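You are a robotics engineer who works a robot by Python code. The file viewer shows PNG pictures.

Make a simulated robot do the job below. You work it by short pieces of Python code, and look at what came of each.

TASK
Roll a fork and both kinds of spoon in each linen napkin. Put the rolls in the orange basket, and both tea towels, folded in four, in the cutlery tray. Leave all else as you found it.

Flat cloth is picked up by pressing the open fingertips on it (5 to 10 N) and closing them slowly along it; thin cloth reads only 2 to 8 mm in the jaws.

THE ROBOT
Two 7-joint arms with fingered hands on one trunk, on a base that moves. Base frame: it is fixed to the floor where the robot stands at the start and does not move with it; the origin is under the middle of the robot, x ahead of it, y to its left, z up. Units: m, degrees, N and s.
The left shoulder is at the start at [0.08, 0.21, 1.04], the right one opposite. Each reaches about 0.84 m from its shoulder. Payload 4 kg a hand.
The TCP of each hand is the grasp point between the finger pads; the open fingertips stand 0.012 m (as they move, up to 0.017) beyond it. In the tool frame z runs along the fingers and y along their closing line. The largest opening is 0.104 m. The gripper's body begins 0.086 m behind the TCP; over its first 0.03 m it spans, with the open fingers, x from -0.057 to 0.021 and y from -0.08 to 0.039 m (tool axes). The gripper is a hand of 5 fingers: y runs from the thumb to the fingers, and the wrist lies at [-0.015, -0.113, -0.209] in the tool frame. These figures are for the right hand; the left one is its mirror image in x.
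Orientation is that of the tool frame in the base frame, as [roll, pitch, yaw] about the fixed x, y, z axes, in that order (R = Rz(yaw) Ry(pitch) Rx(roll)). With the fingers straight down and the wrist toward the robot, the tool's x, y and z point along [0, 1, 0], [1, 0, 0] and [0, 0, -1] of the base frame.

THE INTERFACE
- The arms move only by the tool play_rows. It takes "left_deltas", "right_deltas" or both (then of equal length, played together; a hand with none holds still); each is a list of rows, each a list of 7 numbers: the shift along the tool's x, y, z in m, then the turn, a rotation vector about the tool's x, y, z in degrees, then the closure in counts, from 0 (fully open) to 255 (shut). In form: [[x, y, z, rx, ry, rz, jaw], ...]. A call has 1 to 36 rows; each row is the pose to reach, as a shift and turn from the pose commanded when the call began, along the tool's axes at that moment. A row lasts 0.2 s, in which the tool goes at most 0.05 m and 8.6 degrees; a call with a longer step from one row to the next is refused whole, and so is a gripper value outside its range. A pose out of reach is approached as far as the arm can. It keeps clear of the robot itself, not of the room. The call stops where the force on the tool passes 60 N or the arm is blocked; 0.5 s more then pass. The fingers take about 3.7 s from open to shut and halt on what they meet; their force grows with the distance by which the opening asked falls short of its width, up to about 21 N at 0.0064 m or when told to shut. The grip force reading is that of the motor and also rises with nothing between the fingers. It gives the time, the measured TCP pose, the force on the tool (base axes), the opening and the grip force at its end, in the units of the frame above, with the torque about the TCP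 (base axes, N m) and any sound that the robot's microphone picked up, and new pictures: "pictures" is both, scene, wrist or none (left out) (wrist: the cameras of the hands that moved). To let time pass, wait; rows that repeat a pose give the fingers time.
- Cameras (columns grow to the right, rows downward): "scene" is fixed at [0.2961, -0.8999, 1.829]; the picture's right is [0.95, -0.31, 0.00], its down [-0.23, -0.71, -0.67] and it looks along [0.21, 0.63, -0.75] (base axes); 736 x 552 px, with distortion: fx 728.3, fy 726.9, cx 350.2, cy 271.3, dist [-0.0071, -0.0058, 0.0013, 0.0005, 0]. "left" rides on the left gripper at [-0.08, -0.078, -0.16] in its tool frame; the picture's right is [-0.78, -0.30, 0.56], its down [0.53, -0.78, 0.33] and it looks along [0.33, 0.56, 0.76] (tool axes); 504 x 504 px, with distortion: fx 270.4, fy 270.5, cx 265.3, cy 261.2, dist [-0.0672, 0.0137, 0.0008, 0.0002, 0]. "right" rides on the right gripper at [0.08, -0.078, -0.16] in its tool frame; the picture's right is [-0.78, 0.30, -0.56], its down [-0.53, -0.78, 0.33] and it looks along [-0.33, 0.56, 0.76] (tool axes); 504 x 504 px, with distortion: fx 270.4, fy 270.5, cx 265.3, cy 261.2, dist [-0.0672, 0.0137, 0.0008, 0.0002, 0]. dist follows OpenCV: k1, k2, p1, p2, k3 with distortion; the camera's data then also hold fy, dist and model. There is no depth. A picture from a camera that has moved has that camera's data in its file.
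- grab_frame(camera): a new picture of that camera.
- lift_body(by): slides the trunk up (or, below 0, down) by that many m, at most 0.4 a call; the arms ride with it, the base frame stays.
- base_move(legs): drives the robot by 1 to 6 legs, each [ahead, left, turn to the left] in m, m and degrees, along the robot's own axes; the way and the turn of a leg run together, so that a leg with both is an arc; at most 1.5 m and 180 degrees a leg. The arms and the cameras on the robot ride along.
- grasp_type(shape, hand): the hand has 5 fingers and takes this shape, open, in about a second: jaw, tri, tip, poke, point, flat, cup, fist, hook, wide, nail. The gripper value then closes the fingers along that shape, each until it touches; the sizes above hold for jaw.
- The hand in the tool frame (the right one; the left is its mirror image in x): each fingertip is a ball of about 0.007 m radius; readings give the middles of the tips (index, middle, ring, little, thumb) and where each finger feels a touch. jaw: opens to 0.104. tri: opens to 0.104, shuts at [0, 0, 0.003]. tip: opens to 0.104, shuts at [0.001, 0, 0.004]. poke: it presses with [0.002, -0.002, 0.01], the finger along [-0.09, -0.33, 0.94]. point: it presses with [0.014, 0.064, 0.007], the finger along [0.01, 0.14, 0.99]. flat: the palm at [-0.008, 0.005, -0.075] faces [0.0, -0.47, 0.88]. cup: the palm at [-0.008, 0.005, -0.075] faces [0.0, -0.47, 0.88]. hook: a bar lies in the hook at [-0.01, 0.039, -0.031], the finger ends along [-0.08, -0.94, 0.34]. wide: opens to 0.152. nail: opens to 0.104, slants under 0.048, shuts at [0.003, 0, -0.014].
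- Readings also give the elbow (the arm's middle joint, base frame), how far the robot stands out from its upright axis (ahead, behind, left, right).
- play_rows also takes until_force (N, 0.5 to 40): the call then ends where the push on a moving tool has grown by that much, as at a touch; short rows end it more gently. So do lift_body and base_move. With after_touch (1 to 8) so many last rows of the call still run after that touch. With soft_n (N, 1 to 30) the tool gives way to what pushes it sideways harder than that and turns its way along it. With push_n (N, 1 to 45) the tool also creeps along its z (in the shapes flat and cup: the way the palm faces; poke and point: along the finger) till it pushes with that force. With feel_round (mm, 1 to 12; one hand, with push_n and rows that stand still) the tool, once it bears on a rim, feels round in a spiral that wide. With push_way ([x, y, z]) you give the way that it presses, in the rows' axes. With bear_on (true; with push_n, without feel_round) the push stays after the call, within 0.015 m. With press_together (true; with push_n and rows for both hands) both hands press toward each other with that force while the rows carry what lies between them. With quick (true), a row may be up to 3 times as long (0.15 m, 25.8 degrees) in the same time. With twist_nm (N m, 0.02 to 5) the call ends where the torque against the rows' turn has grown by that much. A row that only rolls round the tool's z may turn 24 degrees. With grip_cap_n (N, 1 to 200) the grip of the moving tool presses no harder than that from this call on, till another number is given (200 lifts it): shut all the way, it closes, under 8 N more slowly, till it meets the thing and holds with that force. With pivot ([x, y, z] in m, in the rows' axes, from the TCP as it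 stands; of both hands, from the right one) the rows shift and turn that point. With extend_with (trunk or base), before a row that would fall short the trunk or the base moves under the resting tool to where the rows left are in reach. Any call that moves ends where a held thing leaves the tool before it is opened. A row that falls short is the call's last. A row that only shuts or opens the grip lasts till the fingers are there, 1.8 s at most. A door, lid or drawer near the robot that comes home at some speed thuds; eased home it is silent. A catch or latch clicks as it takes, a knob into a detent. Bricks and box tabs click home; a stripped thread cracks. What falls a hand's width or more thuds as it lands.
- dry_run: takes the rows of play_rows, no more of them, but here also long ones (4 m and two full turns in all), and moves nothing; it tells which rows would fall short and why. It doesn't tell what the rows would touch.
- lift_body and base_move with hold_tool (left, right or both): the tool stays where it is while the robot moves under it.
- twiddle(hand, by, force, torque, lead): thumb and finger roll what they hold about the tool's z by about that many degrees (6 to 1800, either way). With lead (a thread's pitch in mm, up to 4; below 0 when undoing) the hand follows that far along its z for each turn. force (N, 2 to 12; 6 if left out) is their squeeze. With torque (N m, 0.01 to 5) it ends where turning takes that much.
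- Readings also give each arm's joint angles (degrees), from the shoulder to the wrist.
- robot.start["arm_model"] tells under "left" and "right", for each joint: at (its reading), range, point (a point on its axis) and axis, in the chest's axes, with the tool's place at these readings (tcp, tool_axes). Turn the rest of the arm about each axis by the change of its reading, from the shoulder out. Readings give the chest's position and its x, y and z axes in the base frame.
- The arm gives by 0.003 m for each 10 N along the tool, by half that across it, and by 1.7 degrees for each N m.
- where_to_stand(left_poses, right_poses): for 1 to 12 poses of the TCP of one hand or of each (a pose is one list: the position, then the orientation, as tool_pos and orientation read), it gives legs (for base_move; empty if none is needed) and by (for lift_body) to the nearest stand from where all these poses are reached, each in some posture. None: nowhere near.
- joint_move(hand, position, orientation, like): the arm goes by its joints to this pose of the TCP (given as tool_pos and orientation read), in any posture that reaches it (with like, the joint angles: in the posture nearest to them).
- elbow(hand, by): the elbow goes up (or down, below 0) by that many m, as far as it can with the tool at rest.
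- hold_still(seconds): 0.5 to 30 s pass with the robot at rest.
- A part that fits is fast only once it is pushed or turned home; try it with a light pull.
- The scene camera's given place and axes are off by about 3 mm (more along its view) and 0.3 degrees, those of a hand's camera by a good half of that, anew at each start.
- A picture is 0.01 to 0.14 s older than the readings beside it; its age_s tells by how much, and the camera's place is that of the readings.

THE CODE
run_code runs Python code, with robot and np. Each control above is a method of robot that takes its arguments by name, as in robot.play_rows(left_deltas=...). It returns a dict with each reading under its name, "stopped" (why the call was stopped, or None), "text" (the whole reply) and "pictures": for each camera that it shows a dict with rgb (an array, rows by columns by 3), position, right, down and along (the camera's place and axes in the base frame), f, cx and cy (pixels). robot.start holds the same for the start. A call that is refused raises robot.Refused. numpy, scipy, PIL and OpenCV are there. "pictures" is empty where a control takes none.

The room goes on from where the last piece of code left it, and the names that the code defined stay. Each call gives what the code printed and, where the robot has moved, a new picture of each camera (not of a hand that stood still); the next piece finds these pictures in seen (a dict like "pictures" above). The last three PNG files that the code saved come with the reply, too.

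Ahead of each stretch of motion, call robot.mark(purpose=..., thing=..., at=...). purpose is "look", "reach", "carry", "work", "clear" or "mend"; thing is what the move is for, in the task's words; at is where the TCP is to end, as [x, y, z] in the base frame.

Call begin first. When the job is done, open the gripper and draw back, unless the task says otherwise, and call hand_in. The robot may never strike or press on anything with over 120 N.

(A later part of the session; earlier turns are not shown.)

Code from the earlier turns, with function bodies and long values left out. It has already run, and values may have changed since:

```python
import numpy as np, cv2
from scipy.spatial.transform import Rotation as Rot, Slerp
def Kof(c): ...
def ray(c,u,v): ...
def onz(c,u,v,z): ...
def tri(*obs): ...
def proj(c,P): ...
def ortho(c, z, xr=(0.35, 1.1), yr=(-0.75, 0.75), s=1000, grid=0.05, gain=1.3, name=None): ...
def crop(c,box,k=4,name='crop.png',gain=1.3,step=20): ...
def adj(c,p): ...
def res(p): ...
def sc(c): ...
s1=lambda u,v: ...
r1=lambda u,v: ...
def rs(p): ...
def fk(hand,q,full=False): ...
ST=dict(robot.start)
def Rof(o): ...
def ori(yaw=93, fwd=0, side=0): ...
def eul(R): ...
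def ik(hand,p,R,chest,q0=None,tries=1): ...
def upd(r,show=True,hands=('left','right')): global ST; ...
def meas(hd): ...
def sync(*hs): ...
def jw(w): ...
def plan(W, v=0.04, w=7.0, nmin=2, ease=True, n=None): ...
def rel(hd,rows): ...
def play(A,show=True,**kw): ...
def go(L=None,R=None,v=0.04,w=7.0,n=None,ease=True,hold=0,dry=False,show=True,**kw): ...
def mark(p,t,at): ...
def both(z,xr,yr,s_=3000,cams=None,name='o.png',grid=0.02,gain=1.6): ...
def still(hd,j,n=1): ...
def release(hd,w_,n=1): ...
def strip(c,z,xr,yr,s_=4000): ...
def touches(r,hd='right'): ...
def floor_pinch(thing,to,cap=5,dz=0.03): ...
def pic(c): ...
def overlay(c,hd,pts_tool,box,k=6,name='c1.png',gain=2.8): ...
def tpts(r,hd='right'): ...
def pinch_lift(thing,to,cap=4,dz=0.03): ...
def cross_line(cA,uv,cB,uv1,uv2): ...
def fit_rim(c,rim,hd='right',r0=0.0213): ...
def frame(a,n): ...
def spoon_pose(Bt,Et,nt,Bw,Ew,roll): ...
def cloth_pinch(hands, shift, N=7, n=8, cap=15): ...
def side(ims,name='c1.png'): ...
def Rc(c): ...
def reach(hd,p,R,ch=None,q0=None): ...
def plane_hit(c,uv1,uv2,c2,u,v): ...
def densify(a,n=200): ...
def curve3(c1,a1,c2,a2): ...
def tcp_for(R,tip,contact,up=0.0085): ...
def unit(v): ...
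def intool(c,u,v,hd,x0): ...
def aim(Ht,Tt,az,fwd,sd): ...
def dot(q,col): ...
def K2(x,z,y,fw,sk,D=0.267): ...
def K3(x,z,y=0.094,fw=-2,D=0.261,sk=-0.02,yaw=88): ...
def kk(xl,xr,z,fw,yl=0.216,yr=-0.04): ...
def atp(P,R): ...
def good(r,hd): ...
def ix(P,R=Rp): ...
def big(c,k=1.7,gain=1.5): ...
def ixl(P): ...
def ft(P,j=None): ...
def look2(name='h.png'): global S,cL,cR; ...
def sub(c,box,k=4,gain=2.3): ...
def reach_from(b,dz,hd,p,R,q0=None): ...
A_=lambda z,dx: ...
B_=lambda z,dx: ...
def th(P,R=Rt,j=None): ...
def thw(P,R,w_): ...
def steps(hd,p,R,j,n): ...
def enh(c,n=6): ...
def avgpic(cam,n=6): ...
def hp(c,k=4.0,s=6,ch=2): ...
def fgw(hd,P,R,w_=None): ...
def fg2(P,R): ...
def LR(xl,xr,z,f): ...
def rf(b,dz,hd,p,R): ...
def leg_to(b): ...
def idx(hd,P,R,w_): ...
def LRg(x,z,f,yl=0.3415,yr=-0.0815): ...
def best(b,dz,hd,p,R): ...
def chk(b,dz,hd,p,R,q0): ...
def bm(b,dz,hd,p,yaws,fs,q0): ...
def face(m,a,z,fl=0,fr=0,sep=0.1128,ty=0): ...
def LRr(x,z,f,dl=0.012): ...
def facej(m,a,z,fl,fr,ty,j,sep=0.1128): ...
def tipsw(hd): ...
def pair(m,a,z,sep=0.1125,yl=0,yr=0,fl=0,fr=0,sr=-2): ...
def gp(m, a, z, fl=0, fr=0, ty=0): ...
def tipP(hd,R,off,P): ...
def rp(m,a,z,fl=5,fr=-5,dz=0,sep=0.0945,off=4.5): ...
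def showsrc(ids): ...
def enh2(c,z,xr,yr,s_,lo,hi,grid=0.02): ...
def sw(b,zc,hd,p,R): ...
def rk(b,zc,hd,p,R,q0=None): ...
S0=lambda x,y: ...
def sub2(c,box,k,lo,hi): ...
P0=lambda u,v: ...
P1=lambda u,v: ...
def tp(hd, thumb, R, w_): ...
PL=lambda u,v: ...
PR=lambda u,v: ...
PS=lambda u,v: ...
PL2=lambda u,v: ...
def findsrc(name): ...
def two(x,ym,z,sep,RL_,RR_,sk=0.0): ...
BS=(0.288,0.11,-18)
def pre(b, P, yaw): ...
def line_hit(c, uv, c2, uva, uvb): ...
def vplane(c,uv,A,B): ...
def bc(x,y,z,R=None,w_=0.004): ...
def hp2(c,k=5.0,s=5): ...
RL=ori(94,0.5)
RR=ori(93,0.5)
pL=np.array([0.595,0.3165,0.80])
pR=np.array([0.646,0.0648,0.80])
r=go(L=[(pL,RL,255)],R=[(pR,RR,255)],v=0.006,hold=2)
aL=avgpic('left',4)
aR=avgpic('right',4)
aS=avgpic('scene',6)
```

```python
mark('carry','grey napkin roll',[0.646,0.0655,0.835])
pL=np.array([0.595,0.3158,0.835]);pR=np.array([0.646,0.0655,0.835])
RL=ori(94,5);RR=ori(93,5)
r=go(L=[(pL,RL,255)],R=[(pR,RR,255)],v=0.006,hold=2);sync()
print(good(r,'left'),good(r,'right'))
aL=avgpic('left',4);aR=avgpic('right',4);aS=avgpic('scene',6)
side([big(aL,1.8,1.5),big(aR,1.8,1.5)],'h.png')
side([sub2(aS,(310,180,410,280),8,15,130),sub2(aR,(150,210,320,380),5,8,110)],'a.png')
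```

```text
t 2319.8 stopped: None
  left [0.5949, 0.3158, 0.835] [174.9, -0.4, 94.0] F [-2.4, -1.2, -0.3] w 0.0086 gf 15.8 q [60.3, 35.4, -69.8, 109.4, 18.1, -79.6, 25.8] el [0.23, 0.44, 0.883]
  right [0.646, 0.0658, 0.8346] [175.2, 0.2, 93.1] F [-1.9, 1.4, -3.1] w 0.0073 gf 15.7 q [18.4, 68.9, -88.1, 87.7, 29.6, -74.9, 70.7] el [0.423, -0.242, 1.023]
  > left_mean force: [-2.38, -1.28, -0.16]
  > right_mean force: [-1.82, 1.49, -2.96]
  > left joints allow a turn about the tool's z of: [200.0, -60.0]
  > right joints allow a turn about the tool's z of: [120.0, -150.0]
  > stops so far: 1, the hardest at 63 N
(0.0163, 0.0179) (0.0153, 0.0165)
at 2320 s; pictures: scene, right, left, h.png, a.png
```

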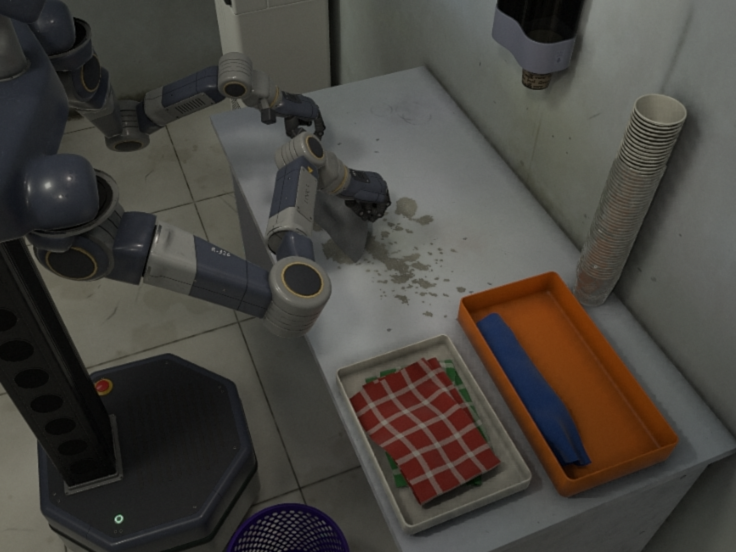

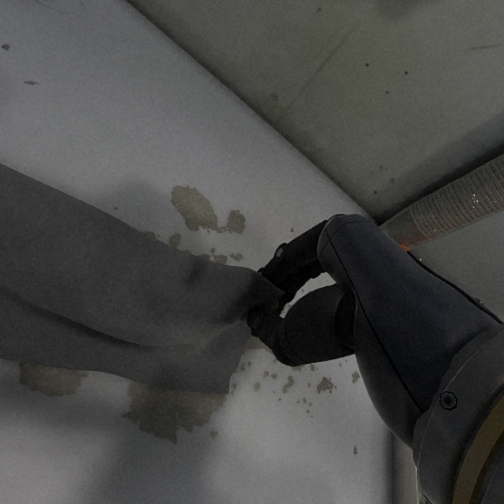

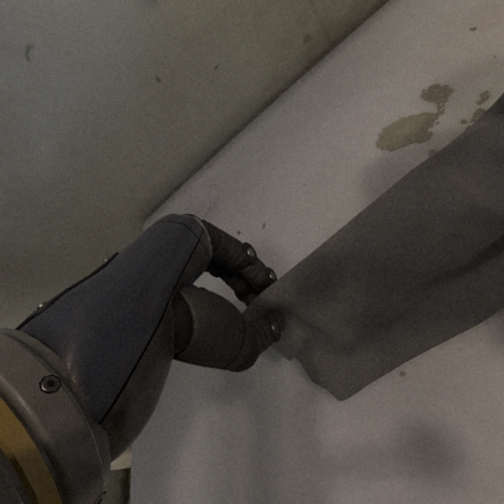

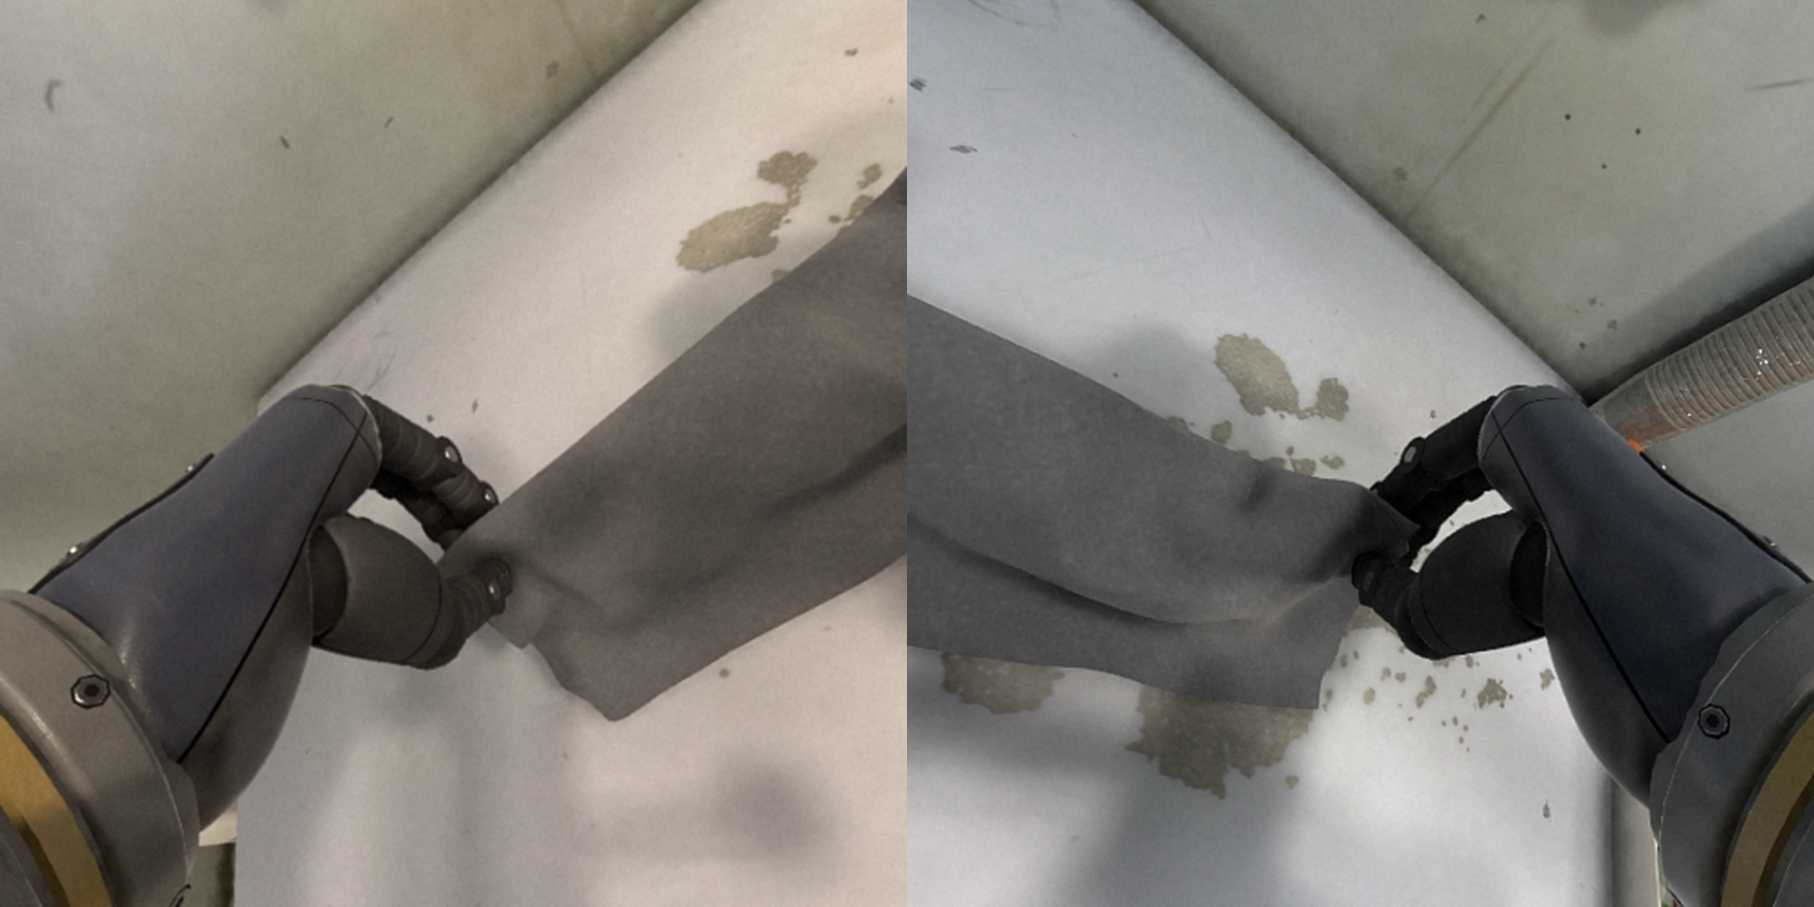

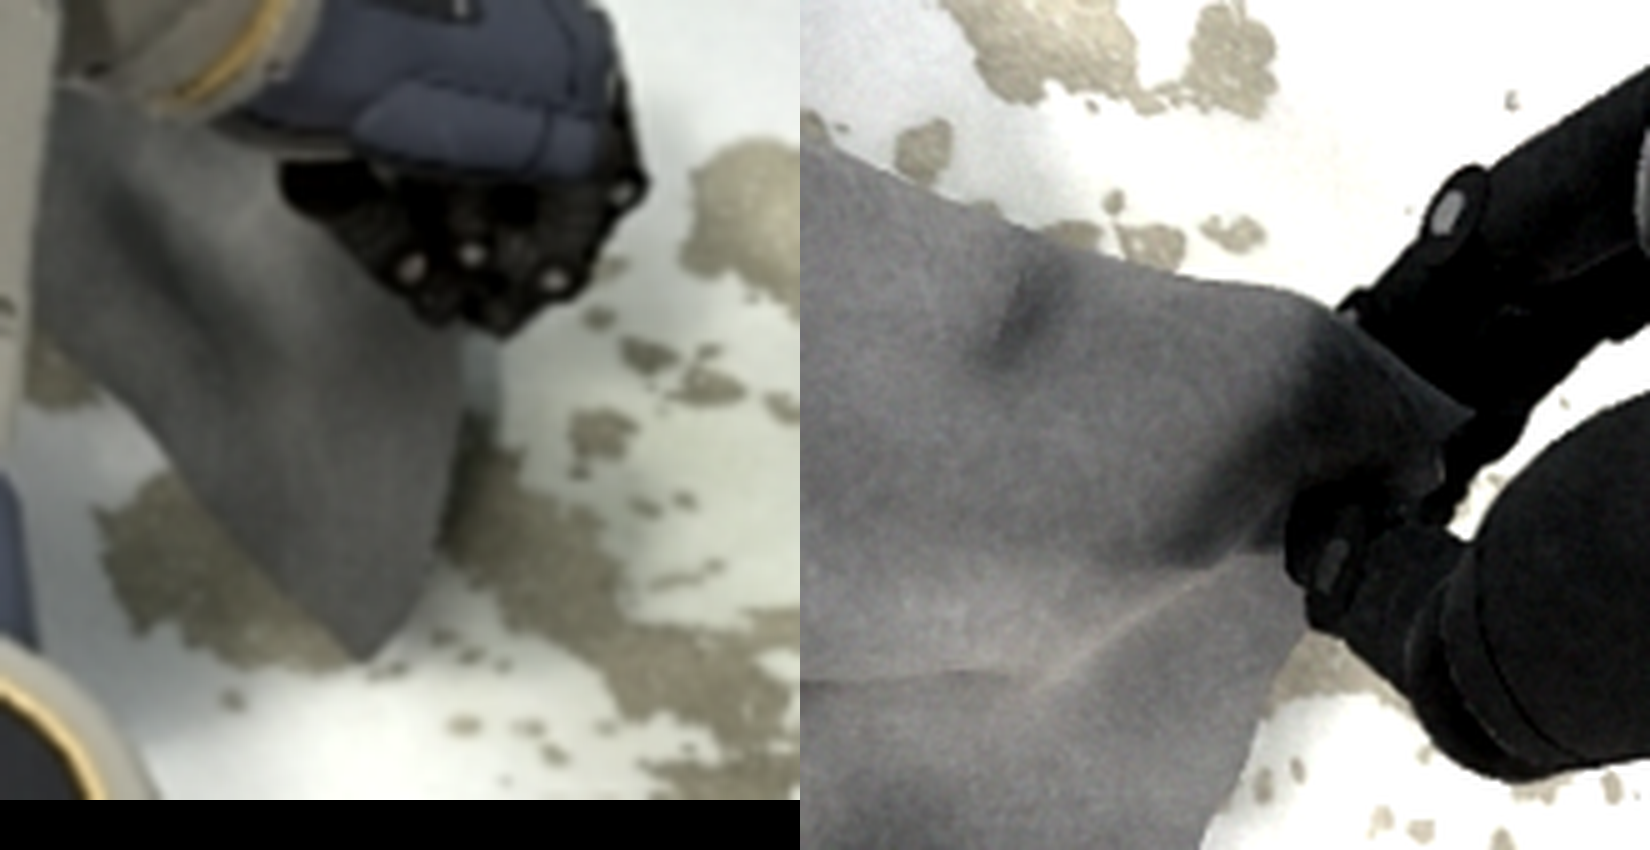

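```python
print(findsrc('rk'));print(findsrc('pre'));print(findsrc('leg_to'));print(findsrc('pair'))
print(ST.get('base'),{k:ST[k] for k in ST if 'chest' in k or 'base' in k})
for cz in (1.132,1.07):
    for (x,z,f) in [(0.86,0.935,22),(0.90,0.87,25),(0.90,0.845,25),(0.862,0.81,16),(0.868,0.782,10),(0.87,0.87,12)]:
        print(cz,x,z,f,[rk(BS,cz,'left',[x-0.004,-0.214,z],ori(yw,f)) for yw in (76,82)],[rk(BS,cz,'right',[x+0.002,-0.470,z],ori(yw,f)) for yw in (76,82)])
```

```text
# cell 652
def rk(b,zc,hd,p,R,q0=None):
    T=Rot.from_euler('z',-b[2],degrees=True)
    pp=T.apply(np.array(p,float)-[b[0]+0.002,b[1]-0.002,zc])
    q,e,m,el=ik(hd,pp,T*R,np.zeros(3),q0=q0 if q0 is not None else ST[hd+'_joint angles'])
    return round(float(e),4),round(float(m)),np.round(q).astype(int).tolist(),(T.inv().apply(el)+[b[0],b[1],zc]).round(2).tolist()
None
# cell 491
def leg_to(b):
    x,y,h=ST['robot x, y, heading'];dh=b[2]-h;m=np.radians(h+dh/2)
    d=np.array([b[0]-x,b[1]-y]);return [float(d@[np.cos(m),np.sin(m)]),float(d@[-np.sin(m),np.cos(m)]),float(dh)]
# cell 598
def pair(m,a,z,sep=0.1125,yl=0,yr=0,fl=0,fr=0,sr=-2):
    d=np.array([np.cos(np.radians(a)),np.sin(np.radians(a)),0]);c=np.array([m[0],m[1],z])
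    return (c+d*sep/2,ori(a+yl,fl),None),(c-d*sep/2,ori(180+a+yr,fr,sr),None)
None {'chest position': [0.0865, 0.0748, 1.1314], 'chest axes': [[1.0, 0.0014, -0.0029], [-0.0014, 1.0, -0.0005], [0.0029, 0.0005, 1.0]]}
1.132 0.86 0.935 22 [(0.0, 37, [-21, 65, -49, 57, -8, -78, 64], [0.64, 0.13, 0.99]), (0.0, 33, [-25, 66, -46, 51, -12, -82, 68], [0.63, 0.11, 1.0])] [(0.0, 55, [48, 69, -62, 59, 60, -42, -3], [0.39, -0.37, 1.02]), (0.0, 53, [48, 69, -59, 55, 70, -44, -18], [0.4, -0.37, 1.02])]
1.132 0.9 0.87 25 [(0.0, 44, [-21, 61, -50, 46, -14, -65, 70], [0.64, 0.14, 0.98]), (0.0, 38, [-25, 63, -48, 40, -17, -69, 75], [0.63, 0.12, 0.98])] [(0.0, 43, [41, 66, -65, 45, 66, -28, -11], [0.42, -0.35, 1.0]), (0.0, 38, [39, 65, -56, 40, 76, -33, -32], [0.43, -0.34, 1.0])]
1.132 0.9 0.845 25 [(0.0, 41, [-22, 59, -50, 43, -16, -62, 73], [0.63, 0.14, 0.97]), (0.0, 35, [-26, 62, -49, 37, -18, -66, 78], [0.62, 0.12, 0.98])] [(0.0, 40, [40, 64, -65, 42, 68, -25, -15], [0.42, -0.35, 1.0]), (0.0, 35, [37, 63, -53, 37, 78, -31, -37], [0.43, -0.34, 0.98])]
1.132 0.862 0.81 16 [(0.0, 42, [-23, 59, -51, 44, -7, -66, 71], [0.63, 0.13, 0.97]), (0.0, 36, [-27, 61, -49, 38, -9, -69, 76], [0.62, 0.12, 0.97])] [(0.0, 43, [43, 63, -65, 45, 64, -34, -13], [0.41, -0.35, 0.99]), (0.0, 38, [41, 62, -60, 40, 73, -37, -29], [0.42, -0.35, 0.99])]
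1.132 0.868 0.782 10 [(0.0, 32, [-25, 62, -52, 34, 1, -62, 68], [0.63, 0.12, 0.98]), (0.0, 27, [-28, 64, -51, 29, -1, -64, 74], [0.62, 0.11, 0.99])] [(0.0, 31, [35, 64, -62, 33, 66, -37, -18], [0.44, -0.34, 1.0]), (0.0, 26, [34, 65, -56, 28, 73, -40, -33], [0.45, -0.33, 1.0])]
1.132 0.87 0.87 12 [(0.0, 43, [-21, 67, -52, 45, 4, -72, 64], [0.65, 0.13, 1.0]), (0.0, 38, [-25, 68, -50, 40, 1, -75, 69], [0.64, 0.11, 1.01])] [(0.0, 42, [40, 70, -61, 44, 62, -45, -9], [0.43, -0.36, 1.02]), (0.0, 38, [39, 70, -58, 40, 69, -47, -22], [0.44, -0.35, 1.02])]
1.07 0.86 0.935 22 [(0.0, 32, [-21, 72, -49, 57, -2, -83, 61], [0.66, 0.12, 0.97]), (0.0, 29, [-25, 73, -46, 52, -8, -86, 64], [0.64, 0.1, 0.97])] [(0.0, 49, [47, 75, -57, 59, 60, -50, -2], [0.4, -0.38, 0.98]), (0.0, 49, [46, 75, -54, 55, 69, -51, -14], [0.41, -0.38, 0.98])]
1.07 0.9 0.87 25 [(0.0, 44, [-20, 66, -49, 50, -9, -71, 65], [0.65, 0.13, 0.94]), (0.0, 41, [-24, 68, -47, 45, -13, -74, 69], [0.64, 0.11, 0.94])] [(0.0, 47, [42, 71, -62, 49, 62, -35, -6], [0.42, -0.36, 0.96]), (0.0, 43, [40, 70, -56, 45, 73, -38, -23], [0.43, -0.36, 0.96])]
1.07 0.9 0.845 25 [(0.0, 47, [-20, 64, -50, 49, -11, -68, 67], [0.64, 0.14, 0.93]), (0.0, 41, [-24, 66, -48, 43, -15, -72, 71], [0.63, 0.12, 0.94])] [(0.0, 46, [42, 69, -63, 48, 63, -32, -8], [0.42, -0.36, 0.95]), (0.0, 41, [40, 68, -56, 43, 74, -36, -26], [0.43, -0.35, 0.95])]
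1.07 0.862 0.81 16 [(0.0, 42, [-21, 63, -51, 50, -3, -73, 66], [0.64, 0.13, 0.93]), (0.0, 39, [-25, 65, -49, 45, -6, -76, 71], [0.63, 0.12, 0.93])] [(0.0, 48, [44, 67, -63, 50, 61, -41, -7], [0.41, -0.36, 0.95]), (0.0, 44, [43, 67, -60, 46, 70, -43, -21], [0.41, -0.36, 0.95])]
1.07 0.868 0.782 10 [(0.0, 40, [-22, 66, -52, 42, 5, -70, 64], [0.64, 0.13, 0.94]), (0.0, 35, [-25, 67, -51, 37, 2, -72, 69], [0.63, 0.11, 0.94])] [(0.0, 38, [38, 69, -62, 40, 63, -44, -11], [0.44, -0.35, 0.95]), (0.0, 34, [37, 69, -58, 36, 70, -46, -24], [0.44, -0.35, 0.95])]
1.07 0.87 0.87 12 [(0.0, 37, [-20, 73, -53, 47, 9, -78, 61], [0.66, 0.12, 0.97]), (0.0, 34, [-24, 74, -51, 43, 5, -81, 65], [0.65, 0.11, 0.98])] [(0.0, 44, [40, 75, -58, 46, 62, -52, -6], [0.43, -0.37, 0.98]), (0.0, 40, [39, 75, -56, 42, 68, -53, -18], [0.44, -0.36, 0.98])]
at 2320 s; pictures: none, as the robot has not moved
```

```python
def pr(m,ang,z,f,sep=0.2552,dl=-11.5,dr=-11.5,fr=None):
    d=np.array([np.cos(np.radians(ang)),np.sin(np.radians(ang)),0]);c=np.array([m[0],m[1],z])
    return (c+d*sep/2,ori(ang+dl,f),255),(c-d*sep/2,ori(ang+dr,f if fr is None else fr),255)
bx,by,bh=ST['robot x, y, heading'];print(bx,by,bh)
dh=bh-BS[2];T=Rot.from_euler('z',dh,degrees=True)
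mP=(T.apply([0.848-BS[0],-0.342-BS[1],0])+[bx,by,0])[:2];aP=91.5+dh
print(mP,aP)
m0=np.array([0.6205,0.1907]);a0=101.5
W=[pr(m0,a0,0.875,10,dl=-8,dr=-9),pr(m0+(mP-m0)*0.06,a0+0.5,0.915,15,dl=-9,dr=-10)]
for t in (0.25,0.5,0.75,1.0):W.append(pr(m0+(mP-m0)*t,a0+(aP-a0)*t,0.937,20))
L_=[a for a,b in W];R_=[b for a,b in W]
d=go(L=L_,R=R_,v=0.018,dry=True)
if 'every row' in d['text']:
    mark('carry','grey napkin roll',R_[-1][0].tolist())
    r=go(L=L_,R=R_,v=0.018,w=3,hold=1)
    print(good(r,'left'),good(r,'right'))
    aL=avgpic('left',3);aR=avgpic('right',3);aS=avgpic('scene',4)
    side([big(aL,1.8,1.5),big(aR,1.8,1.5)],'h.png')
    side([sub(aS,(300,150,700,480),3,1.4)],'a.png')
```

```text
0.086 0.0742 0.2
[ 0.75915973 -0.18027981] 109.7
28 rows; every row is in reach
left fingertips at the last pose, as now bent (base frame): [[0.727, -0.067, 0.94], [0.723, -0.051, 0.939], [0.685, -0.039, 0.999], [0.681, -0.028, 1.003], [0.711, -0.062, 0.936]]
right fingertips at the last pose, as now bent (base frame): [[0.81, -0.292, 0.939], [0.81, -0.309, 0.938], [0.779, -0.33, 0.997], [0.777, -0.342, 1.001], [0.797, -0.301, 0.937]]
t 2326.6 stopped: None
  left [0.7151, -0.0603, 0.9378] [159.9, 0.3, 98.0] F [-1.9, -1.7, 0.4] w 0.0086 gf 16.1 q [-20.3, 70.0, -57.6, 55.9, 0.2, -83.8, 70.7] el [0.43, 0.204, 1.018]
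  right [0.8013, -0.3007, 0.9383] [159.6, 0.0, 98.2] F [-1.1, 1.2, -3.3] w 0.0073 gf 15.6 q [53.2, 80.8, -81.4, 58.9, 82.5, -35.1, -5.9] el [0.325, -0.384, 1.08]
  > left joints allow a turn about the tool's z of: [120.0, -40.0]
  > right joints allow a turn about the tool's z of: [0.0, -50.0]
  > stops so far: 1, the hardest at 63 N
(0.0163, 0.0179) (0.0153, 0.0165)
at 2327 s; pictures: scene, right, left, h.png, a.png
```

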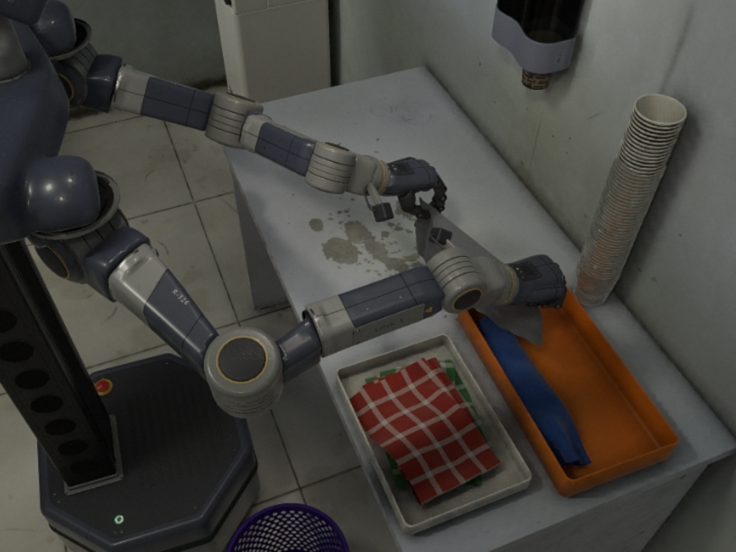

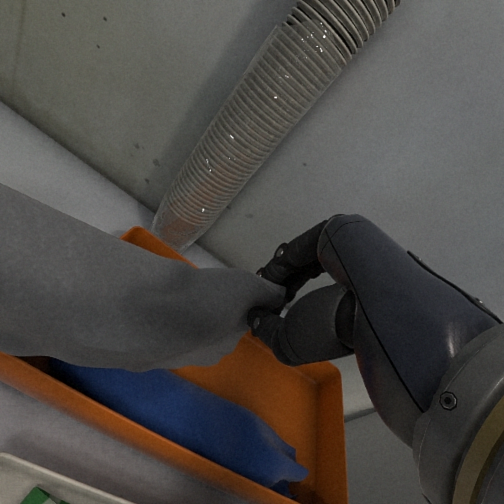

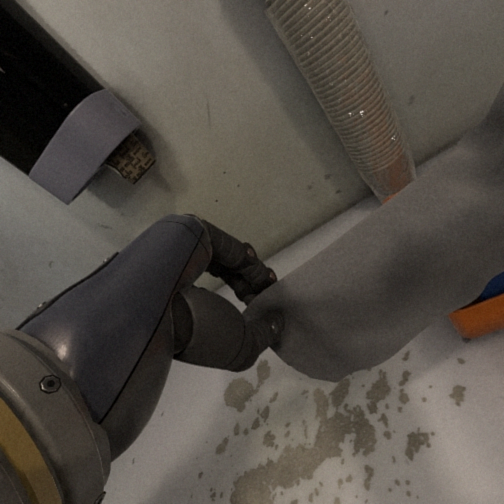

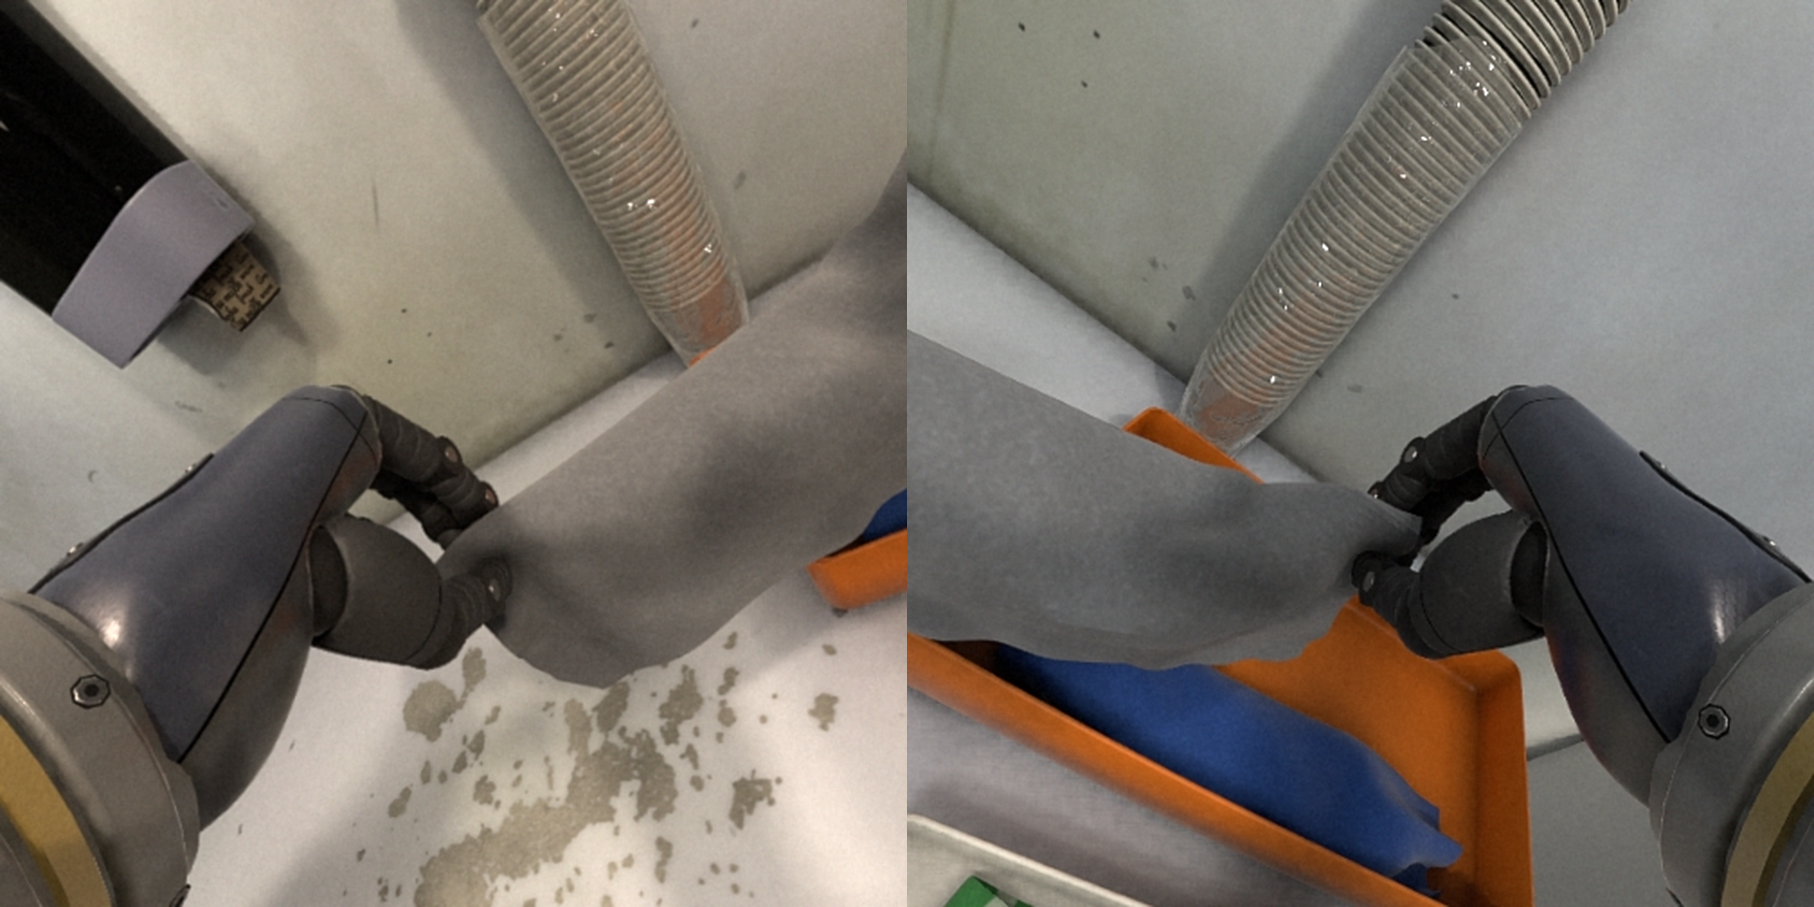

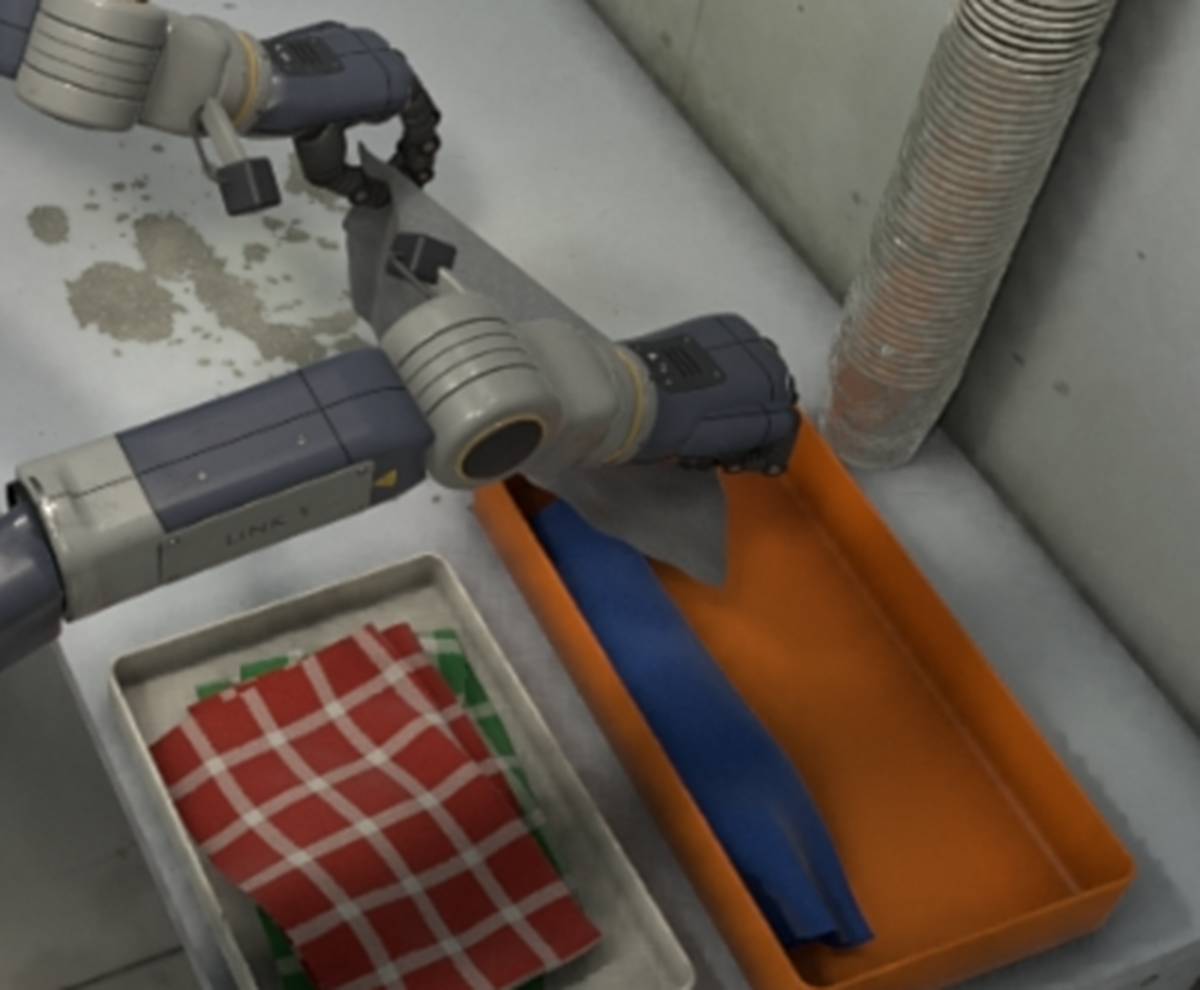

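```python
for z in (0.82,0.83,0.84,0.85):print(z,onz(aS,541,346,z).round(3))
mark('carry','grey napkin roll',[0.851,-0.47,0.937])
r=robot.base_move(legs=[leg_to(BS)]);upd(r,True);sync()
print(ST['robot x, y, heading'])
aL=avgpic('left',3);aR=avgpic('right',3);aS=avgpic('scene',4)
side([big(aL,1.8,1.5),big(aR,1.8,1.5)],'h.png')
side([sub(aS,(420,220,736,520),4,1.4)],'a.png')
```

```text
0.82 [ 0.826 -0.312  0.82 ]
0.83 [ 0.821 -0.318  0.83 ]
0.84 [ 0.816 -0.324  0.84 ]
0.85 [ 0.81  -0.329  0.85 ]
t 2329.4 stopped: None
  left [0.8471, -0.2119, 0.939] [159.9, 0.3, 80.1] F [-1.5, 1.3, 1.0] w 0.0086 gf 16.3 q [-20.3, 70.0, -57.6, 56.0, 0.2, -84.0, 70.7] el [0.657, 0.127, 1.019]
  right [0.8554, -0.4675, 0.9386] [159.6, 0.0, 80.3] F [-1.3, 0.8, -2.5] w 0.0055 gf 15.9 q [53.2, 80.8, -81.4, 58.9, 82.6, -35.1, -5.9] el [0.377, -0.401, 1.08]
  > stops so far: 1, the hardest at 63 N
[0.2894, 0.1109, -17.8]
at 2330 s; pictures: scene, right, left, h.png, a.png
```

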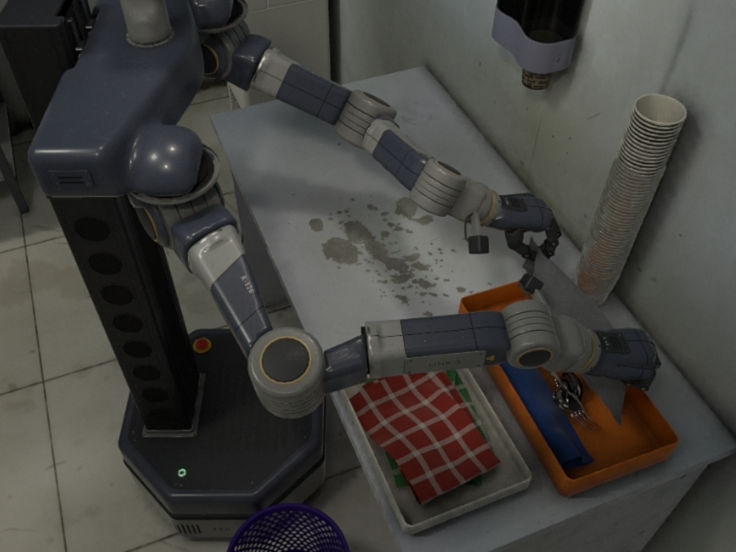

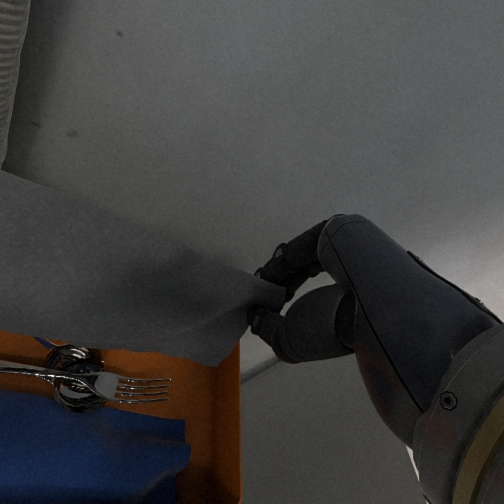

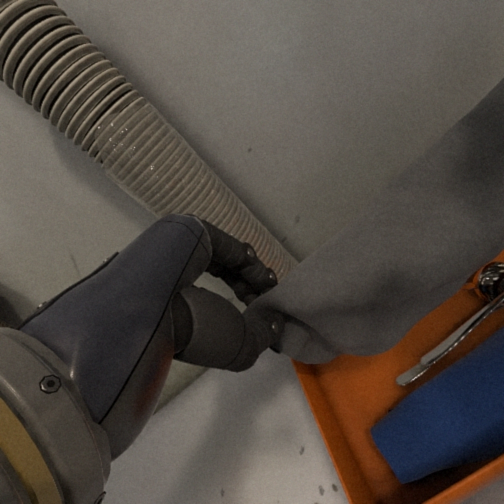

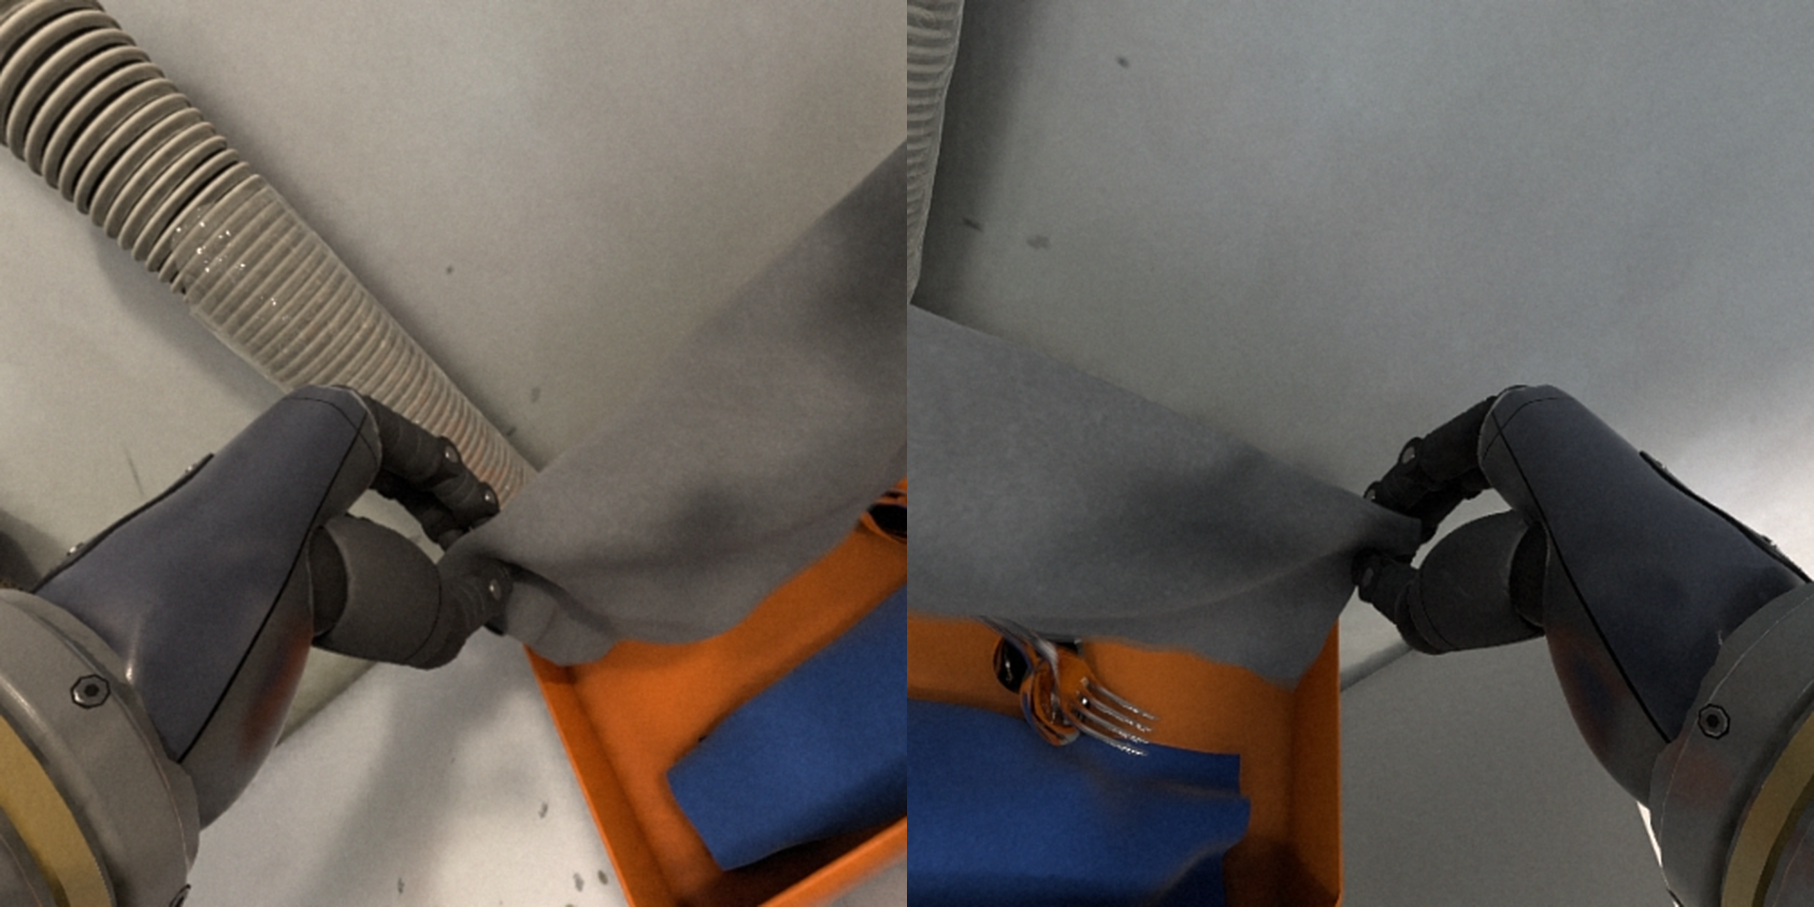

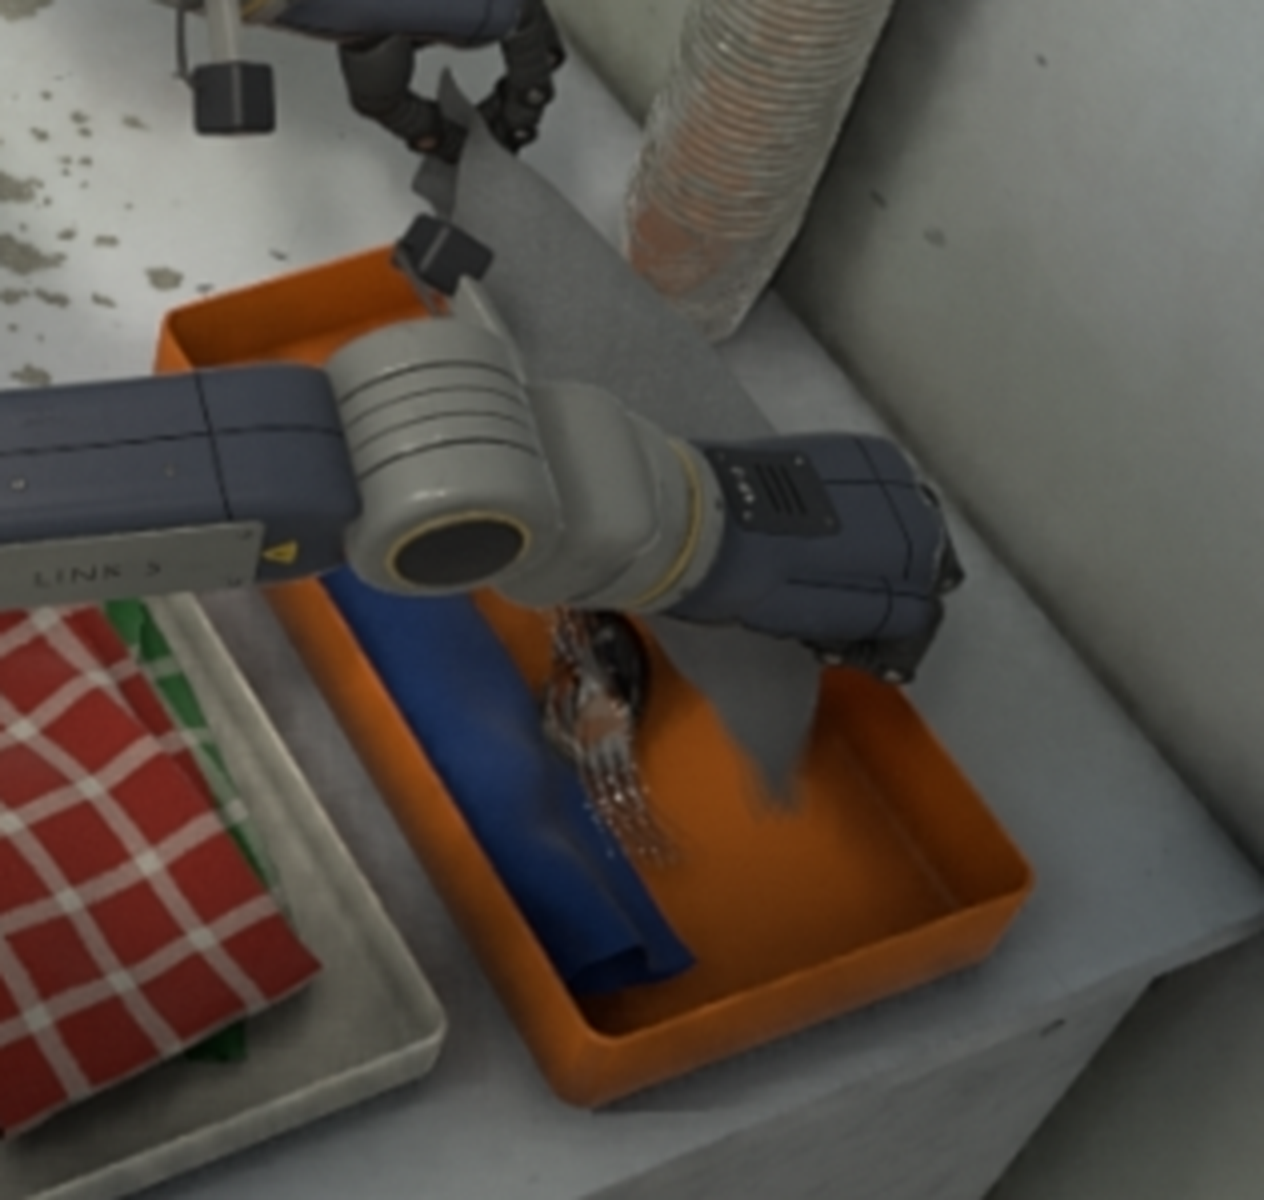

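```python
print(r['text'][-600:])
aL=avgpic('left',3);aR=avgpic('right',3);aS=avgpic('scene',4)
side([big(aL,1.8,1.5),big(aR,1.8,1.5)],'h.png')
side([sub(aS,(420,220,736,520),4,1.4)],'a.png')
```

```text
: 0.0055
right_grip_force: 15.9
right_shape: tri
right_fingertips: [[0.0074, 0.0102, 0.004], [-0.0073, 0.0066, 0.0025], [-0.0243, -0.0043, -0.0652], [-0.0366, -0.0065, -0.0699], [0.0013, -0.0032, 0.001]]
right_joint angles: [53.2, 80.8, -81.4, 58.9, 82.6, -35.1, -5.9]
right_elbow: [0.377, -0.401, 1.08]
trunk travel left (down, up): [-0.506, 0.334]
robot x, y, heading: [0.2894, 0.1109, -17.8]
stands out: [0.76, 0.27, 0.29, 0.53]
chest position: [0.2904, 0.1069, 1.1311]
chest axes: [[0.9521, -0.3057, -0.0032], [0.3057, 0.9521, 0.0017], [0.0025, -0.0026, 1.0]]
stops so far: 1, the hardest at 63 N
at 2332 s; pictures: h.png, a.png
```

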